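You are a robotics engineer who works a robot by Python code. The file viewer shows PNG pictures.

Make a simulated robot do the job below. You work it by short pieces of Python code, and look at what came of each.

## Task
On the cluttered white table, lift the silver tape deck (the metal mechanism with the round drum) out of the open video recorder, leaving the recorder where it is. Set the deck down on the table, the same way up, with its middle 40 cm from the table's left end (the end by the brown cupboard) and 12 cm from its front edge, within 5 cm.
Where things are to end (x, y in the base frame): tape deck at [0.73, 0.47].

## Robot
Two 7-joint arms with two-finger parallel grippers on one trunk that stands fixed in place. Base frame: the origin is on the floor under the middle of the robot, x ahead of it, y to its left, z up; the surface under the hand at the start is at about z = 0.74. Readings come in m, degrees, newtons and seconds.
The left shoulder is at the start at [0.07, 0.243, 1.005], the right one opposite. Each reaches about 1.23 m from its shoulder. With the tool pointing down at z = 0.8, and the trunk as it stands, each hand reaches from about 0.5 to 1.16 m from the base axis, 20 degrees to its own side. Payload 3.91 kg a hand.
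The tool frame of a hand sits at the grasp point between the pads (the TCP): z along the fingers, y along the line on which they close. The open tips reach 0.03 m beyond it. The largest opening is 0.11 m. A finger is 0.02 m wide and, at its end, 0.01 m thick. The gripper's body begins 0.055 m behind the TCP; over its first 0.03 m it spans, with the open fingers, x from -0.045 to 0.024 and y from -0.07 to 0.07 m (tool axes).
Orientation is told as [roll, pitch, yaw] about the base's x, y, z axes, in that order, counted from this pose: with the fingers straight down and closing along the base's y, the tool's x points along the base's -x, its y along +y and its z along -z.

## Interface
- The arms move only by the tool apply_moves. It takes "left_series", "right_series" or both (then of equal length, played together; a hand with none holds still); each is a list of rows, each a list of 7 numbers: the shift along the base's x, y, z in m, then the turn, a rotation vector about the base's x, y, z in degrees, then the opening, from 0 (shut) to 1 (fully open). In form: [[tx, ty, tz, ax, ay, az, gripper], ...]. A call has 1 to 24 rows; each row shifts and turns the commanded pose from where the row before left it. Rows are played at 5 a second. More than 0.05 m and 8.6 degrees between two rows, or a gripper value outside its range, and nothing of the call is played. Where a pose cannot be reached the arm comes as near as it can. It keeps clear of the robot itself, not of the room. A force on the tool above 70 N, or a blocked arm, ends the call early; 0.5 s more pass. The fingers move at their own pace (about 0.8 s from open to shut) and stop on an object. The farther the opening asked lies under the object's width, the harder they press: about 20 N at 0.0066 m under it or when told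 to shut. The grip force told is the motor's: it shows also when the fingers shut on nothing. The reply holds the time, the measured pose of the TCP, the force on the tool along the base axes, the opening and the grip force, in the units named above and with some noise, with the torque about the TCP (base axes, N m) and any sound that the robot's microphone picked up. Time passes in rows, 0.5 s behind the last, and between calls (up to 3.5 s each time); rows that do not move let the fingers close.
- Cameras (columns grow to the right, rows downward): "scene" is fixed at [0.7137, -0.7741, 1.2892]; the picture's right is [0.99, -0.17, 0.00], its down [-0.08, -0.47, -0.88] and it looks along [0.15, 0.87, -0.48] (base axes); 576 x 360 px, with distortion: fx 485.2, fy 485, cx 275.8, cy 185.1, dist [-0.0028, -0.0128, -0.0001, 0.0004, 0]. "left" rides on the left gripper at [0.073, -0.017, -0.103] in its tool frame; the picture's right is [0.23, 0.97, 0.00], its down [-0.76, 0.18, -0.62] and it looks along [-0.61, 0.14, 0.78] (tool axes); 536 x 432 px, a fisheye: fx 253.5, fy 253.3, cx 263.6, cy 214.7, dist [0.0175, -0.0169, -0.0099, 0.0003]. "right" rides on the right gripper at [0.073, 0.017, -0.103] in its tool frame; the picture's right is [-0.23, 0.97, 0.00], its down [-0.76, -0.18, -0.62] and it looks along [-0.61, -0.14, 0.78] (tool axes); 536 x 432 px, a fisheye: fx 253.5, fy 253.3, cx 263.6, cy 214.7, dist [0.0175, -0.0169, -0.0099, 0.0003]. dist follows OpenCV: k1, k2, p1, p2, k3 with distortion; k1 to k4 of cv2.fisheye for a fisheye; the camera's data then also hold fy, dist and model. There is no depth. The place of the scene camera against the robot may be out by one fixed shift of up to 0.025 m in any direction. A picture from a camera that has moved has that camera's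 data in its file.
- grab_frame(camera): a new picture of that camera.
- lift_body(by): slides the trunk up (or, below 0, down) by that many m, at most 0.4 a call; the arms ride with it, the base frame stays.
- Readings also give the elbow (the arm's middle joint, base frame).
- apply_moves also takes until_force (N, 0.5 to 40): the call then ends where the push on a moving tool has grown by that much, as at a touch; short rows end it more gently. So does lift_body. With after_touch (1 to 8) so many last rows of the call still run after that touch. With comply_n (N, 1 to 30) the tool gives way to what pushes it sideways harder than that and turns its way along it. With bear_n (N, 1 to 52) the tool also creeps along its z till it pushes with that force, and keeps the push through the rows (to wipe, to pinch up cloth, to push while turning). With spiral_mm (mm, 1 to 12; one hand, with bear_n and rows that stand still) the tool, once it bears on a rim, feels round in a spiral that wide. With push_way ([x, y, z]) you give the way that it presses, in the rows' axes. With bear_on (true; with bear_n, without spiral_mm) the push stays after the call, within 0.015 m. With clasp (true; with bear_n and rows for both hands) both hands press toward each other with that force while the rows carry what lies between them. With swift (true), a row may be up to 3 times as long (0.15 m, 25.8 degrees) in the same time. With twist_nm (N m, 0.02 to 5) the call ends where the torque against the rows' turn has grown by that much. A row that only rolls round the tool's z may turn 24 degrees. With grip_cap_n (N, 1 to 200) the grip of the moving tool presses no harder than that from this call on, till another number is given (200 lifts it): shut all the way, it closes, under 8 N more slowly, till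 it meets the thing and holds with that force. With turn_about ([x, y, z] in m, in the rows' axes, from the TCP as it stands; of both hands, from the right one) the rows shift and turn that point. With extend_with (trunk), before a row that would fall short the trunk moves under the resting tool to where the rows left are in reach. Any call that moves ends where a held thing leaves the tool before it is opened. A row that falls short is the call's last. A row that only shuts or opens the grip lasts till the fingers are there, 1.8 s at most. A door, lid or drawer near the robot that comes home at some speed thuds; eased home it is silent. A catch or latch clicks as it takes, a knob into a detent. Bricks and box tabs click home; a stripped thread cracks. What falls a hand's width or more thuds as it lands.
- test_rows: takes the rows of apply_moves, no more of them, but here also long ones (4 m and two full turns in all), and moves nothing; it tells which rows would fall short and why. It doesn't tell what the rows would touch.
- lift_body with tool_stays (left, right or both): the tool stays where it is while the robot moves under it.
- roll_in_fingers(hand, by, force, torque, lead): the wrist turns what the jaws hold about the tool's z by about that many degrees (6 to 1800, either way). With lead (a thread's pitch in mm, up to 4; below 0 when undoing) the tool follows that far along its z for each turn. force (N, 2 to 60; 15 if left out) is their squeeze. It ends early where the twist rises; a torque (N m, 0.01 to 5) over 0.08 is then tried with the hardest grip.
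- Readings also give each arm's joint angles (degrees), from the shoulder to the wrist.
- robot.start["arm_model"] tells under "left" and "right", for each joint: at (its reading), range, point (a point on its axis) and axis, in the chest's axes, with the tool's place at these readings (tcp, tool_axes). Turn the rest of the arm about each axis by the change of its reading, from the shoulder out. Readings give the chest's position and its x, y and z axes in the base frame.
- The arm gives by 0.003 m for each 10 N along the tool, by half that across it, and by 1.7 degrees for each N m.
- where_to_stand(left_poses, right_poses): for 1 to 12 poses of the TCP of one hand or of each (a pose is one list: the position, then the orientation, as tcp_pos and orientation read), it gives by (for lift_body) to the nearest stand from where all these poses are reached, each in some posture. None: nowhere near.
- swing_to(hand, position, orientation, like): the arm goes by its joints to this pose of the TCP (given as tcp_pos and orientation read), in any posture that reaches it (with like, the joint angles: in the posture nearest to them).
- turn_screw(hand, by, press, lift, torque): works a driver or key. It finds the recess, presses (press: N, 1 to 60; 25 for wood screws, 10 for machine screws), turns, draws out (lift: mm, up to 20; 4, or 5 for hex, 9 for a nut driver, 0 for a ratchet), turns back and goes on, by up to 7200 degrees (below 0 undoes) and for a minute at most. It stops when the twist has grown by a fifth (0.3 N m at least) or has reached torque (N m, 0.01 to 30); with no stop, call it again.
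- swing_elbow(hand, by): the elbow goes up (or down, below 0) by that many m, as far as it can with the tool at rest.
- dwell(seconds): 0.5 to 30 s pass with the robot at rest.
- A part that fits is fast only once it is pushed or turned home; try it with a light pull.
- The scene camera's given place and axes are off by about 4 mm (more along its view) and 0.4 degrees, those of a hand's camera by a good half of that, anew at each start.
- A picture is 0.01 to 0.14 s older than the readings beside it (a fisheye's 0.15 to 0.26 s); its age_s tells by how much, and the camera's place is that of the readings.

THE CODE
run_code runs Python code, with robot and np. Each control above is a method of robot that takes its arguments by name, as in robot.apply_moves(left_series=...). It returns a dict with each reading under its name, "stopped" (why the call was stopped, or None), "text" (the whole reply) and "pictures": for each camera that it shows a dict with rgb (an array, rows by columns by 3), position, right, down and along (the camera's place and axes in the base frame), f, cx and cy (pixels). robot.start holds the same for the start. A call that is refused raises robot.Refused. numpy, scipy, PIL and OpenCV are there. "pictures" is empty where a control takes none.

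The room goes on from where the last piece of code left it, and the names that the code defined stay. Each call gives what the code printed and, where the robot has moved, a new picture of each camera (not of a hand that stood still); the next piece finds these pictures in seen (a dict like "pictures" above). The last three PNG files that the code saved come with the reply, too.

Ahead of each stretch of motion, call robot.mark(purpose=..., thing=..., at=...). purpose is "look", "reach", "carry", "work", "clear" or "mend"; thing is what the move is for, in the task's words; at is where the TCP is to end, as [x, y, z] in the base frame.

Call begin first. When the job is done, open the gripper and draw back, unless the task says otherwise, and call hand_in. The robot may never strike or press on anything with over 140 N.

Request:
begin()

```text
The code runs in /workdir/runs/start0.
clock: 0.0
left_tcp_pos: [0.7328, 0.5548, 1.0019]
left_orientation: [0.0, 0.1, 0.0]
left_contact_force: [0.0, -0.1, 0.0]
left_ft_torque: [0.0, 0.0, -0.02]
left_gripper_width: 0.11
left_gripper_force: 0.0
left_joint angles: [80.2, 67.5, -55.5, 96.9, 88.8, -115.4, 27.9]
left_elbow: [0.3053, 0.731, 0.9876]
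right_tcp_pos: [0.8748, -0.1394, 0.9527]
right_orientation: [-0.1, 0.0, 0.0]
right_contact_force: [-0.4, -0.1, 0.5]
right_ft_torque: [0.01, -0.02, 0.0]
right_gripper_width: 0.11
right_gripper_force: 0.0
right_joint angles: [80.3, 28.7, -58.2, 85.5, 77.8, -115.5, 51.5]
right_elbow: [0.5561, -0.473, 0.9433]
trunk travel left (down, up): [-0.45, 0.49]
chest position: [0.0104, 0.0019, 1.0046]
chest axes: [[1.0, -0.0002, -0.01], [0.0002, 1.0, -0.0027], [0.01, 0.0027, 0.9999]]
at 0 s; pictures: scene, right, left
```

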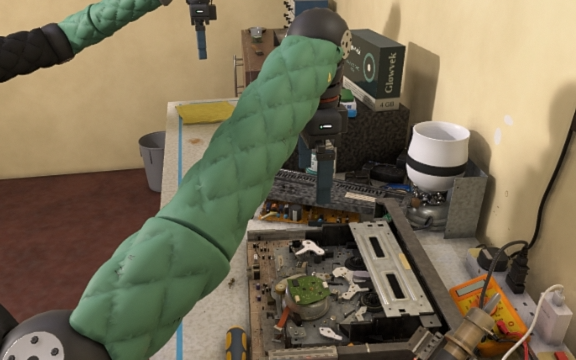

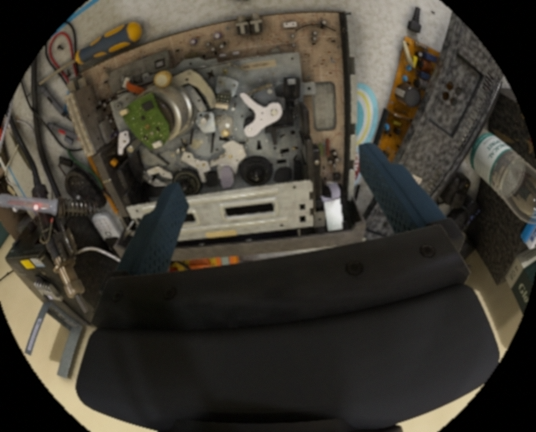

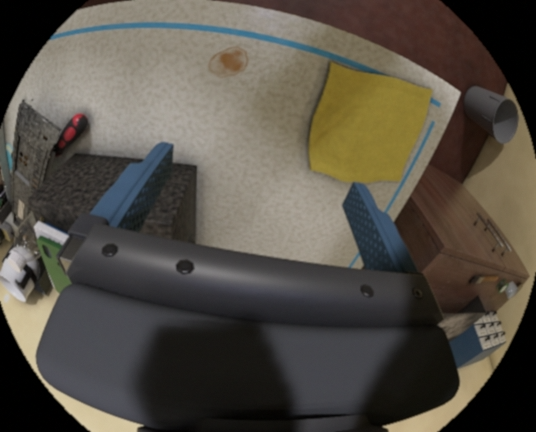

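```python
from PIL import Image
import cv2, json
P=robot.start['pictures']
for k,v in P.items():
    print(k,{a:(np.round(b,4).tolist() if not isinstance(b,str) else b) for a,b in v.items() if a!='rgb'})
    Image.fromarray(v['rgb']).resize((v['rgb'].shape[1]*3,v['rgb'].shape[0]*3),Image.LANCZOS).save(f'{k}0.png')
print(robot.start['arm_model'])
print(robot.start.keys())
```

```text
scene {'position': [0.7137, -0.7741, 1.2892], 'right': [0.9855, -0.1696, 0.0], 'down': [-0.0808, -0.4696, -0.8791], 'along': [0.1491, 0.8664, -0.4765], 'f': 485.2, 'cx': 275.8, 'cy': 185.1, 'fy': 485.0, 'dist': [-0.0028, -0.0128, -0.0001, 0.0004, 0.0], 'model': 'radial', 'age_s': 0.065}
right {'position': [0.8032, -0.1229, 1.0555], 'right': [0.2288, 0.9735, -0.0022], 'down': [0.7614, -0.1775, 0.6236], 'along': [0.6066, -0.1444, -0.7817], 'f': 253.5, 'cx': 263.6, 'cy': 214.7, 'fy': 253.3, 'dist': [0.0175, -0.0169, -0.0099, 0.0003], 'model': 'fisheye', 'age_s': 0.176}
left {'position': [0.657, 0.5365, 1.1066], 'right': [-0.228, 0.9736, -0.0004], 'down': [0.7622, 0.1788, 0.6221], 'along': [0.6058, 0.1415, -0.783], 'f': 253.5, 'cx': 263.6, 'cy': 214.7, 'fy': 253.3, 'dist': [0.0175, -0.0169, -0.0099, 0.0003], 'model': 'fisheye', 'age_s': 0.196}
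{'left': {'at': [80.23, 67.51, -55.46, 96.88, 88.79, -115.35, 27.86], 'range': [[-66.0, 170.0], [-23.0, 147.0], [-147.0, 147.0], [2.0, 144.0], [-164.0, 164.0], [-115.0, 115.0], [-172.0, 172.0]], 'point': [[0.06, 0.1532, 0.0018], [0.06, 0.2398, 0.002], [0.1212, 0.3898, -0.0075], [0.2954, 0.7279, -0.0135], [0.4393, 0.6927, 0.0567], [0.7077, 0.5485, 0.2064], [0.7088, 0.5488, 0.1514]], 'axis': [[0.0, -1.0, -0.0027], [0.1599, -0.0026, 0.9871], [-0.3775, -0.9241, 0.0587], [0.3854, -0.2145, -0.8975], [-0.7907, 0.4246, -0.4411], [-0.4674, -0.8839, -0.013], [-0.0187, -0.0048, 0.9998]], 'slides': [False, False, False, False, False, False, False], 'tcp': [0.7113, 0.5495, 0.0165], 'tool_axes': [[-0.9998, 0.0003, -0.0187], [0.0002, 1.0, 0.0048], [0.0187, 0.0048, -0.9998]]}, 'right': {'at': [80.26, 28.66, -58.24, 85.5, 77.82, -115.52, 51.54], 'range': [[-66.0, 170.0], [-23.0, 147.0], [-147.0, 147.0], [2.0, 144.0], [-164.0, 164.0], [-115.0, 115.0], [-172.0, 172.0]], 'point': [[0.06, -0.1585, 0.0009], [0.06, -0.2452, 0.0007], [0.2005, -0.3229, -0.0222], [0.5465, -0.4767, -0.0586], [0.6655, -0.384, 0.0058], [0.8532, -0.1447, 0.1565], [0.8542, -0.1445, 0.1015]], 'axis': [[0.0, -1.0, -0.0027], [-0.1593, 0.0026, -0.9872], [0.8663, -0.4792, -0.1411], [-0.1137, -0.4642, 0.8784], [0.553, 0.705, 0.4441], [0.7828, -0.6221, 0.0128], [0.0193, 0.0037, -0.9998]], 'slides': [False, False, False, False, False, False, False], 'tcp': [0.8568, -0.144, -0.0334], 'tool_axes': [[-0.9998, 0.0002, -0.0193], [0.0001, 1.0, 0.0037], [0.0193, 0.0037, -0.9998]]}}
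dict_keys(['stopped', 'text', 'clock', 'left_tcp_pos', 'left_orientation', 'left_contact_force', 'left_ft_torque', 'left_gripper_width', 'left_gripper_force', 'left_joint angles', 'left_elbow', 'right_tcp_pos', 'right_orientation', 'right_contact_force', 'right_ft_torque', 'right_gripper_width', 'right_gripper_force', 'right_joint angles', 'right_elbow', 'trunk travel left (down, up)', 'chest position', 'chest axes', 'pictures', 'arm_model'])
at 0 s; pictures: scene0.png, right0.png, left0.png
```

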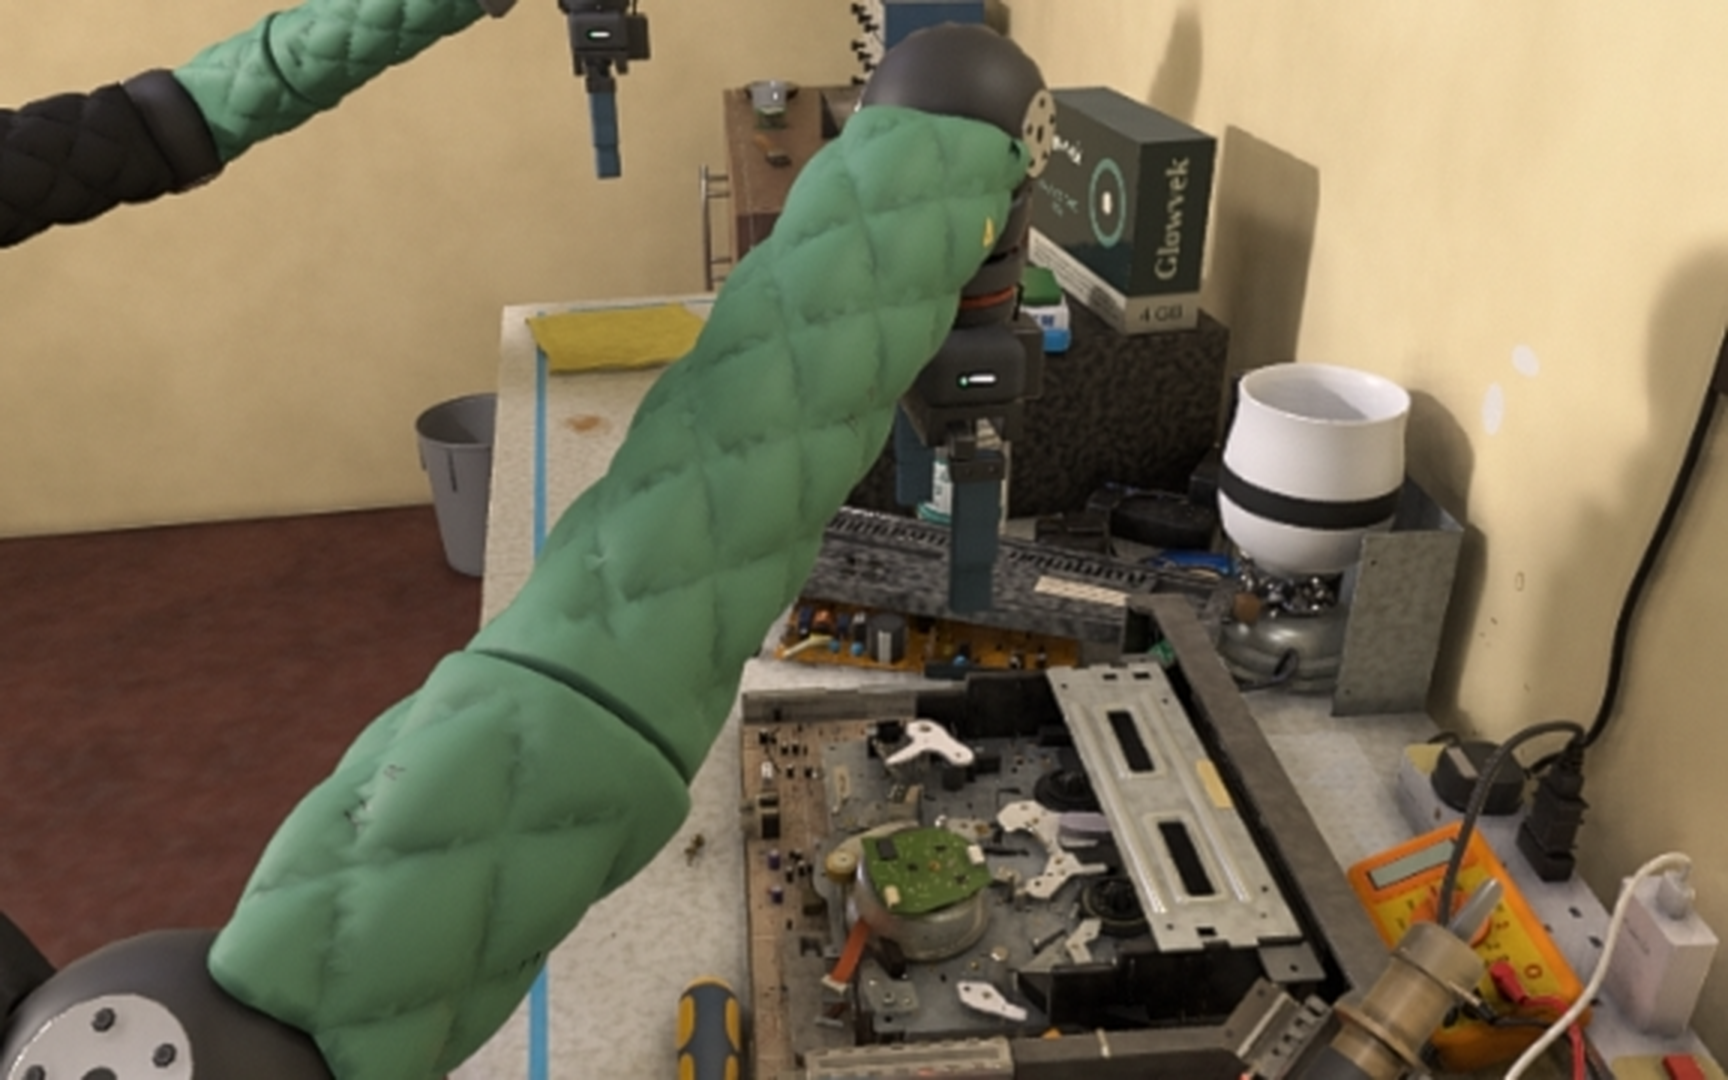

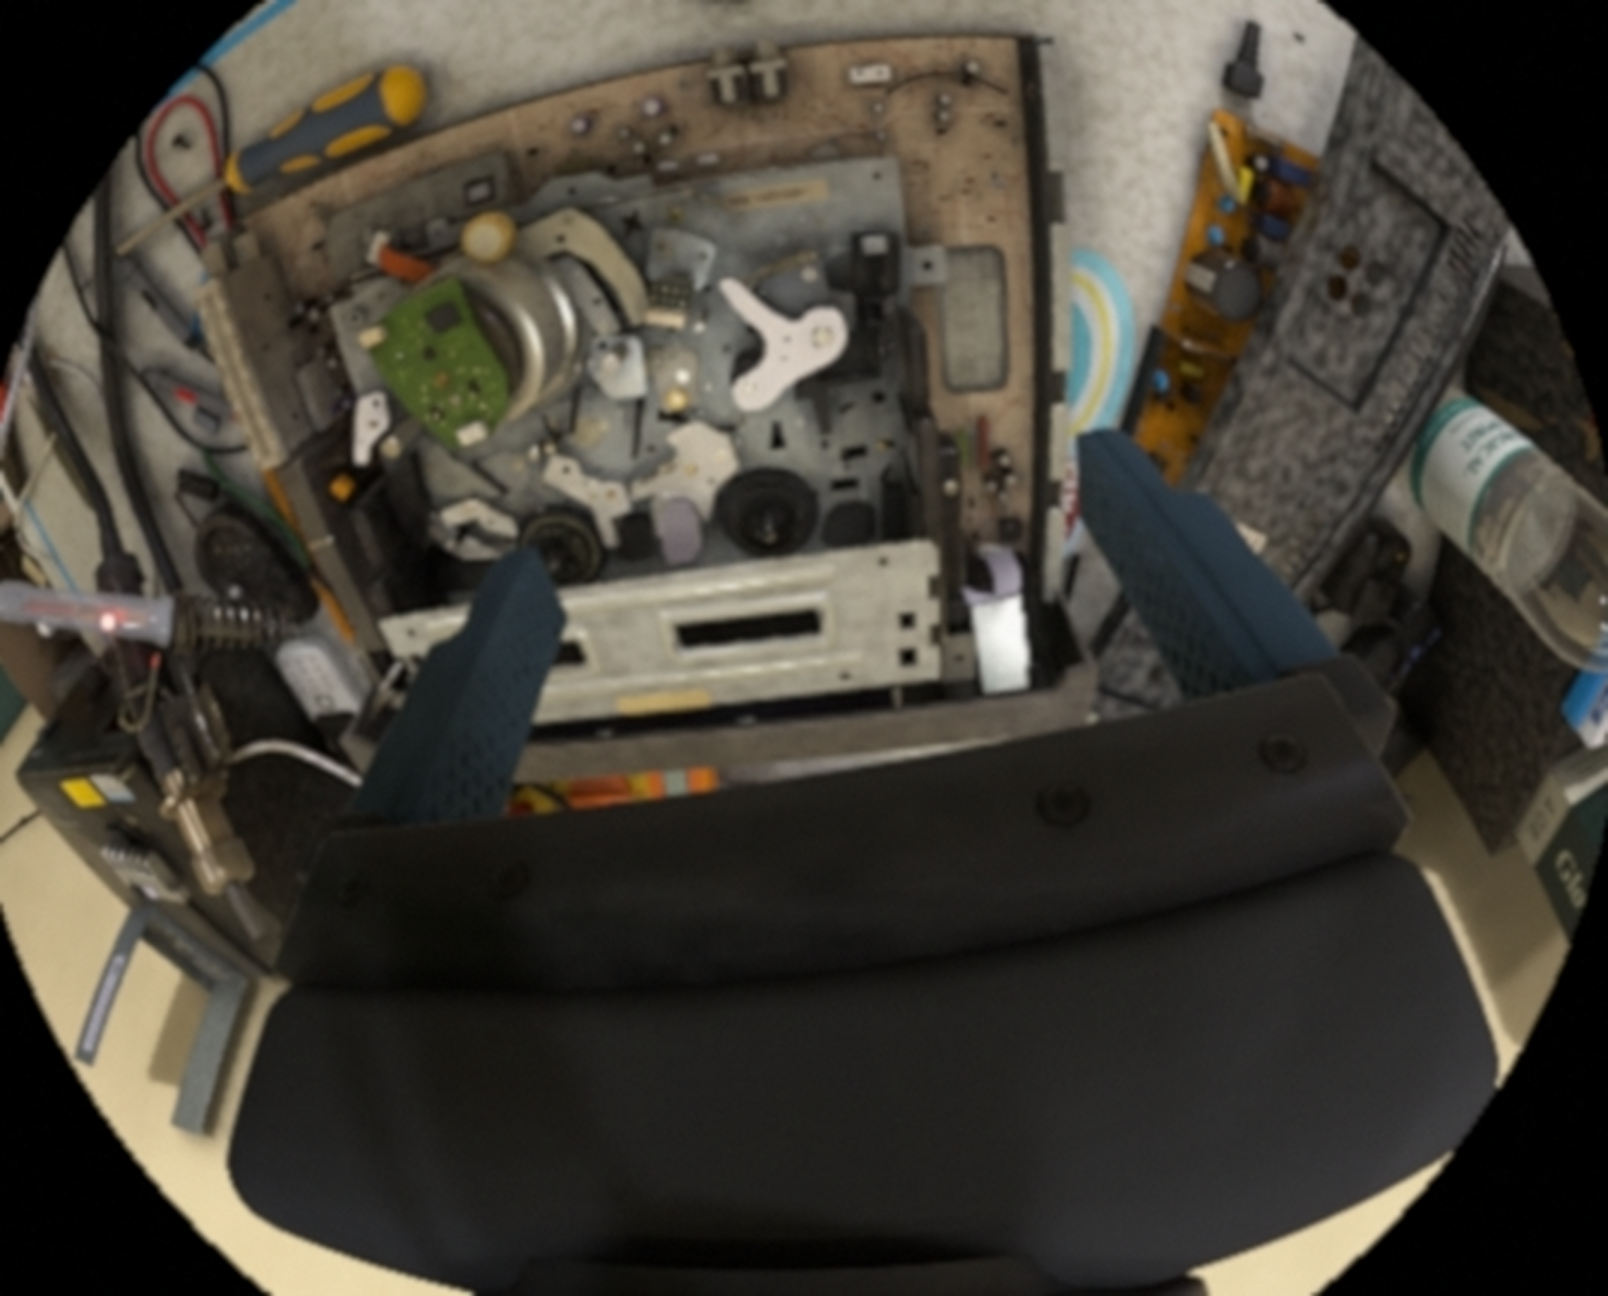

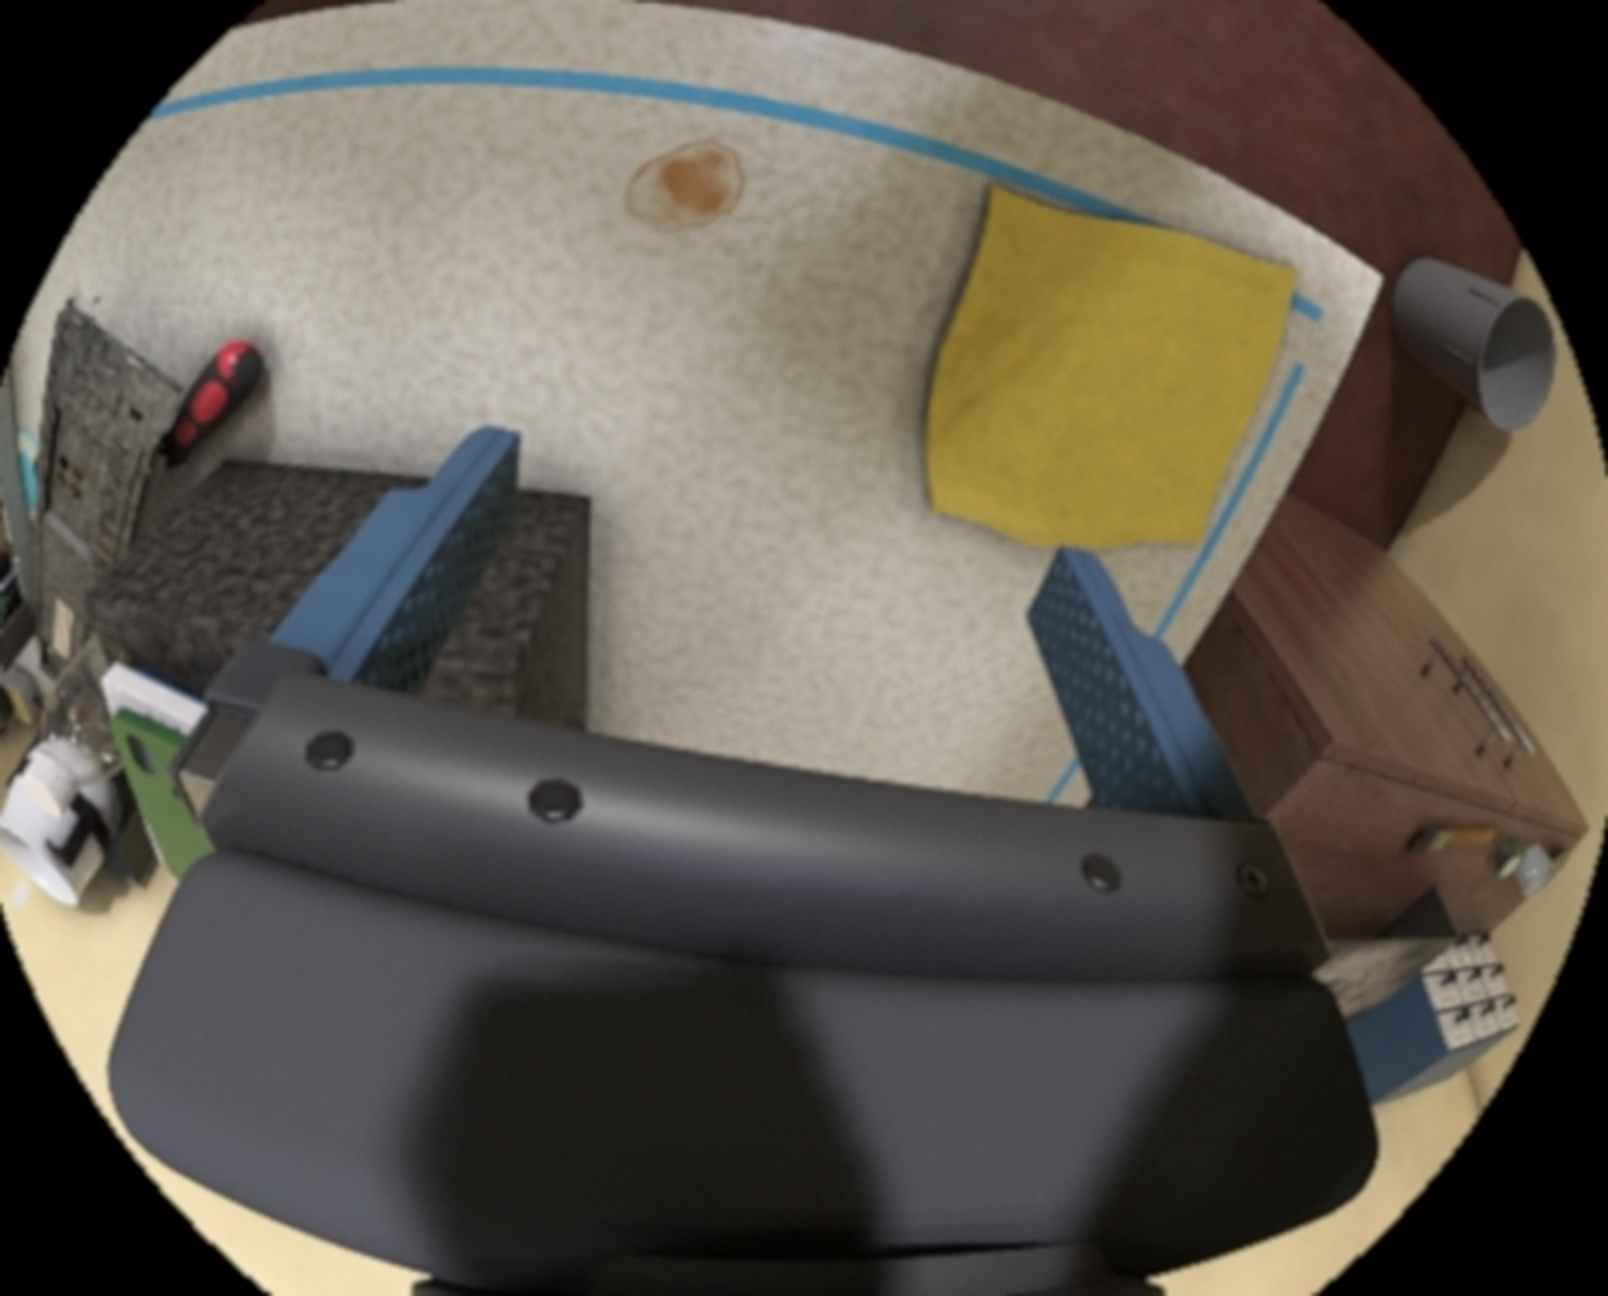

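```python
def Rm(c): return np.array([c['right'],c['down'],c['along']],float)
def K(c): return np.array([[c['f'],0,c['cx']],[0,c.get('fy',c['f']),c['cy']],[0,0,1.]])
def proj(c,X):
    X=np.atleast_2d(np.array(X,float)); Y=(X-np.array(c['position']))@Rm(c).T
    d=np.array(c['dist'],float)
    if c['model']=='fisheye':
        r=np.hypot(Y[:,0],Y[:,1]); th=np.arctan2(r,Y[:,2])
        td=th*(1+d[0]*th**2+d[1]*th**4+d[2]*th**6+d[3]*th**8)
        s=td/np.maximum(r,1e-9); x=Y[:,0]*s;y=Y[:,1]*s
    else:
        x0=Y[:,0]/Y[:,2];y0=Y[:,1]/Y[:,2];r2=x0**2+y0**2
        k=1+d[0]*r2+d[1]*r2**2+d[4]*r2**3
        x=x0*k+2*d[2]*x0*y0+d[3]*(r2+2*x0**2); y=y0*k+d[2]*(r2+2*y0**2)+2*d[3]*x0*y0
    return np.stack([c['f']*x+c['cx'],c['fy']*y+c['cy']],1)
def ray(c,u,v):
    d=np.array(c['dist'],float)
    if c['model']=='fisheye':
        x=(u-c['cx'])/c['f'];y=(v-c['cy'])/c['fy'];td=np.hypot(x,y);th=td
        for i in range(30): th=td/(1+d[0]*th**2+d[1]*th**4+d[2]*th**6+d[3]*th**8)
        r=np.array([np.sin(th)*x/td,np.sin(th)*y/td,np.cos(th)])
    else:
        p=cv2.undistortPoints(np.array([[[u,v]]],float),K(c),d)[0,0]; r=np.array([p[0],p[1],1.]);r/=np.linalg.norm(r)
    return Rm(c).T@r
def onz(c,u,v,z):
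    r=ray(c,u,v);p=np.array(c['position']);return p+r*(z-p[2])/r[2]
def tri(*obs):
    A=np.zeros((3,3));b=np.zeros(3)
    L=[]
    for c,u,v in obs:
        r=ray(c,u,v);p=np.array(c['position']);M=np.eye(3)-np.outer(r,r);A+=M;b+=M@p;L.append((M,p))
    X=np.linalg.solve(A,b); return X,[np.linalg.norm(M@(X-p)) for M,p in L]
def s3(u,v,k=3): return ((u+.5)/k-.5,(v+.5)/k-.5)
def ortho(c,z,x0,x1,y0,y1,res=0.0005,grid=0.05):
    # picture: up=+x, left=+y
    xs=np.arange(x1,x0,-res);ys=np.arange(y1,y0,-res)
    X,Y=np.meshgrid(xs,ys,indexing='ij')
    uv=proj(c,np.stack([X.ravel(),Y.ravel(),np.full(X.size,z)],1)).astype(np.float32)
    im=cv2.remap(c['rgb'],uv[:,0].reshape(X.shape),uv[:,1].reshape(X.shape),cv2.INTER_CUBIC)
    im=np.ascontiguousarray(im)
    if grid:
        ov=im.copy()
        for x in np.arange(np.ceil(x0/grid)*grid,x1,grid):
            i=int(round((x1-x)/res));cv2.line(ov,(0,i),(im.shape[1],i),(0,255,255),1);cv2.putText(im,f'{x:.2f}',(2,i-2),0,0.5,(255,255,0),1);cv2.putText(ov,f'{x:.2f}',(2,i-2),0,0.5,(255,255,0),1)
        for y in np.arange(np.ceil(y0/grid)*grid,y1,grid):
            j=int(round((y1-y)/res));cv2.line(ov,(j,0),(j,im.shape[0]),(0,255,255),1);cv2.putText(im,f'{y:.2f}',(j+2,14),0,0.5,(255,255,0),1);cv2.putText(ov,f'{y:.2f}',(j+2,14),0,0.5,(255,255,0),1)
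        im=cv2.addWeighted(im,0.7,ov,0.3,0)
    return im
S,R,L=P['scene'],P['right'],P['left']
pairs={'white lever pivot':((925,737),(822,335)),'lever tip a':((890,762),(725,285)),'lever tip b':((962,757),(745,400)),
'yellow roller':((843,862),(487,235)),'pcb chip':((886,849),(443,317)),'pcb white conn1':((976,853),(471,433)),'pcb conn2':((893,894),(372,336)),
'bridge near-left corner':((1048,672),(935,541)),'bridge near-right':((1160,950),(382,621)),'bridge slot L a':((1118,711),(821,611)),'slot L end':((1142,771),(678,635)),
'tape':((1213,785),(662,701)),'screwdr end':((708,985),(420,92)),'white small':((990,1000),(369,428)),'deck corner FL':((826,745),(895,160)),'recorder FL':((744,694),(1035,37)),
'reel L':((1068,788),(768,520)),'reel R':((1120,900),(562,545))}
for n,(a,b) in pairs.items():
    X,e=tri((S,*s3(*a)),(R,*s3(*b)));print(n,X.round(4),np.round(e,4))
Image.fromarray(ortho(R,0.78,0.65,1.15,-0.5,0.1)).save('o1.png')
Image.fromarray(ortho(S,0.78,0.65,1.15,-0.5,0.1)).save('o2.png')
Image.fromarray(ortho(L,0.74,0.55,1.15,0.0,0.95,res=0.0007)).save('o3.png')
```

```text
white lever pivot [ 0.8743 -0.1295  0.8144] [0.0049 0.0049]
lever tip a [ 0.8494 -0.1547  0.8194] [0.0044 0.0044]
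lever tip b [ 0.8883 -0.1584  0.8197] [0.0045 0.0045]
yellow roller [ 0.8108 -0.2242  0.8147] [0.0047 0.0047]
pcb chip [ 0.8293 -0.2401  0.833 ] [0.0043 0.0043]
pcb white conn1 [ 0.8709 -0.2487  0.8307] [0.0051 0.0051]
pcb conn2 [ 0.8263 -0.2689  0.8304] [0.0046 0.0046]
bridge near-left corner [ 0.9511 -0.1051  0.8309] [0.0061 0.0061]
bridge near-right [ 0.9338 -0.3266  0.8303] [0.0053 0.0053]
bridge slot L a [ 0.9752 -0.1506  0.83  ] [0.0083 0.0083]
slot L end [ 0.9699 -0.2055  0.8321] [0.0063 0.0063]
tape [ 1.0013 -0.2232  0.8319] [0.0064 0.0064]
screwdr end [ 0.7426 -0.2495  0.7698] [0.0021 0.0021]
white small [ 0.8632 -0.3097  0.7973] [0.0047 0.0047]
deck corner FL [ 0.8243 -0.0936  0.7908] [0.005 0.005]
recorder FL [ 0.785  -0.0404  0.7964] [0.0031 0.0031]
reel L [ 0.9472 -0.1659  0.796 ] [0.0047 0.0047]
reel R [ 0.9429 -0.2537  0.7922] [0.0078 0.0078]
at 0 s; pictures: o1.png, o2.png, o3.png
```

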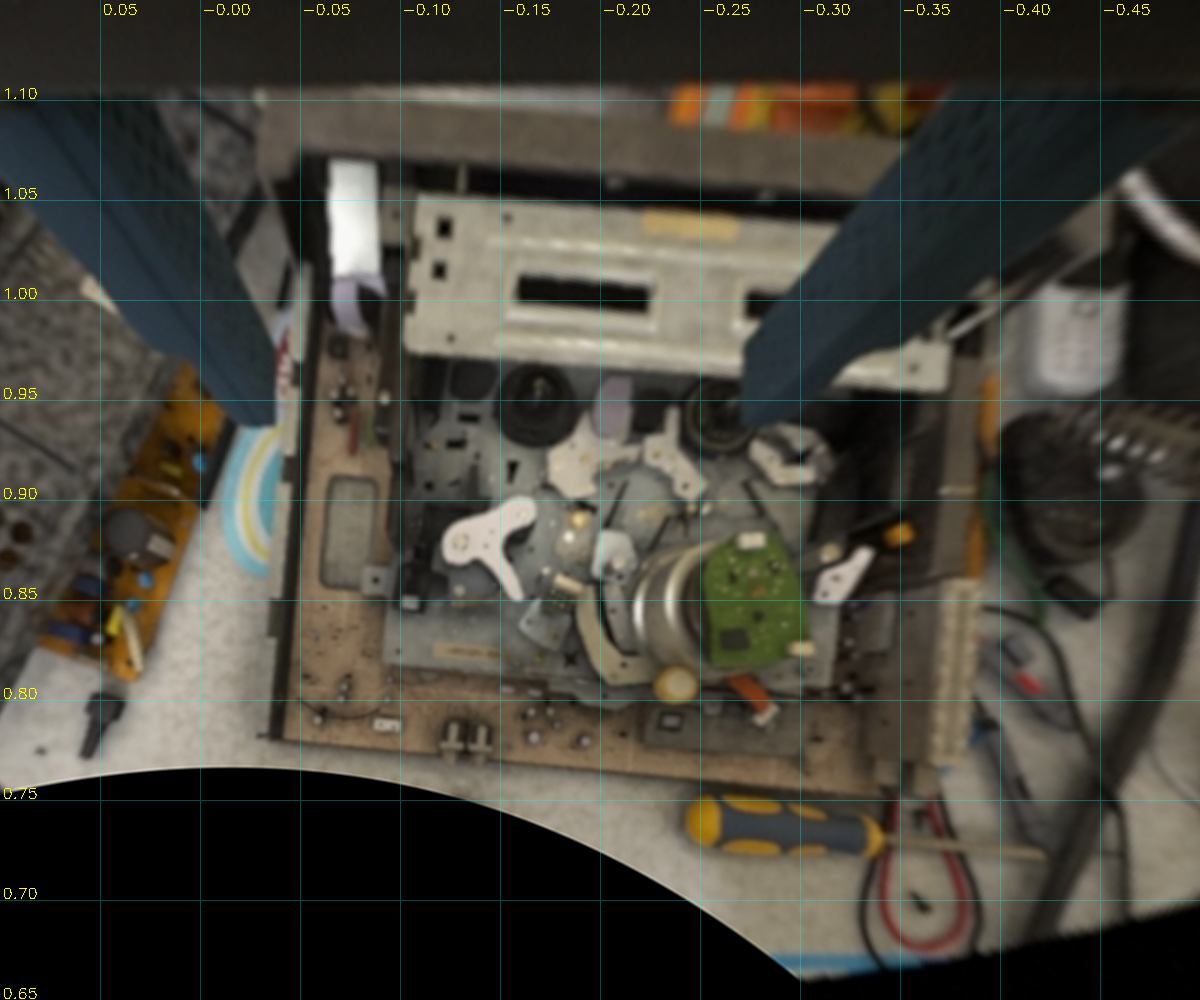

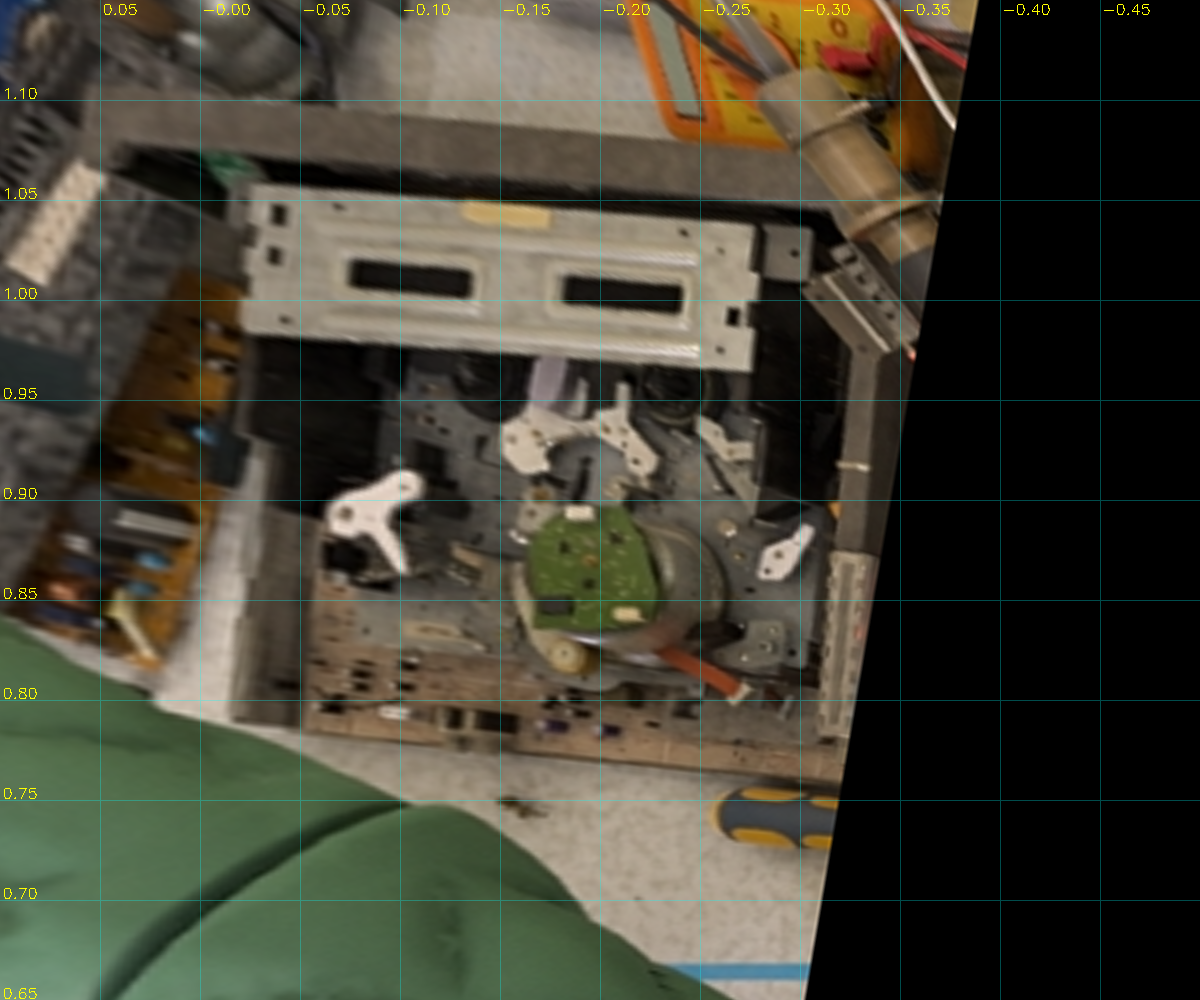

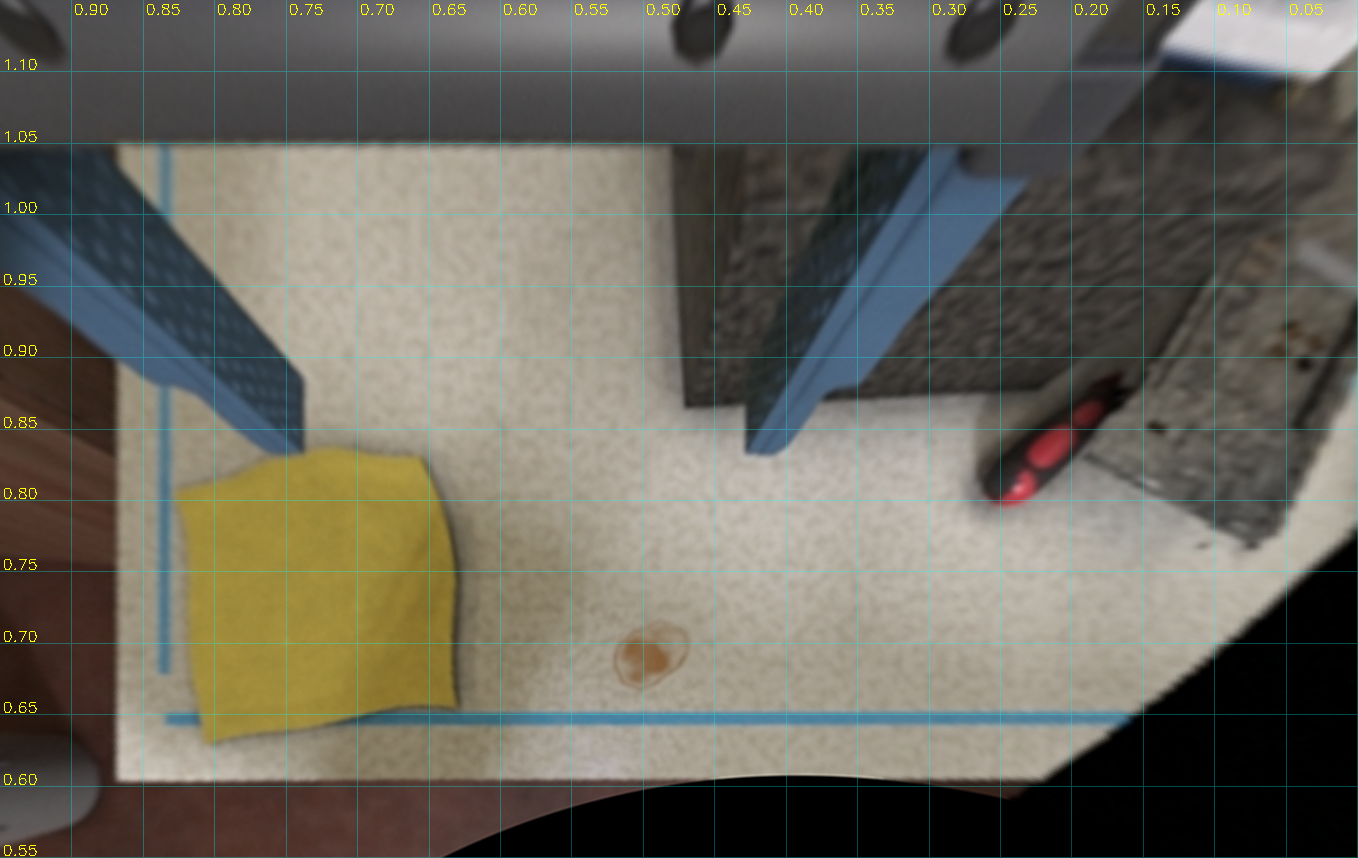

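```python
def avg(cam,n=8):
    fr=[robot.grab_frame(camera=cam) for i in range(n)]
    f0=fr[0]
    pics=[(f['pictures'][cam] if 'pictures' in f else f) for f in fr]
    c=dict(pics[0]); c['rgb']=np.mean([p['rgb'].astype(float) for p in pics],0).round().astype(np.uint8)
    for k in ['position','right','down','along']: c[k]=np.mean([p[k] for p in pics],0)
    return c
S=avg('scene');R=avg('right');L=avg('left')
def crop(c,u0,v0,u1,v1,k,name,gamma=0.7,pts=None,ticks=10):
    im=c['rgb'][v0:v1,u0:u1]
    im=(255*(im/255.)**gamma).astype(np.uint8)
    im=cv2.resize(im,None,fx=k,fy=k,interpolation=cv2.INTER_LANCZOS4)
    if pts is not None:
        for p in proj(c,pts):
            cv2.circle(im,(int(round((p[0]-u0+.5)*k-.5)),int(round((p[1]-v0+.5)*k-.5))),3,(255,0,0),-1)
    Image.fromarray(im).save(name)
crop(S,235,195,475,360,7,'a.png')
crop(R,60,0,380,270,5,'b.png')
pts=[]
for t in ([0.8748,-0.1394,0.9527],[0.7328,0.5548,1.0019]):
    for dx in(-.01,.01):
        for dy in(-.055,-.065,.055,.065):
            pts.append(np.array(t)+[dx,dy,-0.03])
crop(S,160,0,380,230,6,'c.png',pts=pts)
print(R['position'],R['right'],R['down'],R['along'])
```

```text
[ 0.8032 -0.1229  1.0555] [ 0.2288  0.9735 -0.0022] [ 0.7614 -0.1775  0.6236] [ 0.6066 -0.1444 -0.7817]
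at 0 s; pictures: a.png, b.png, c.png
```

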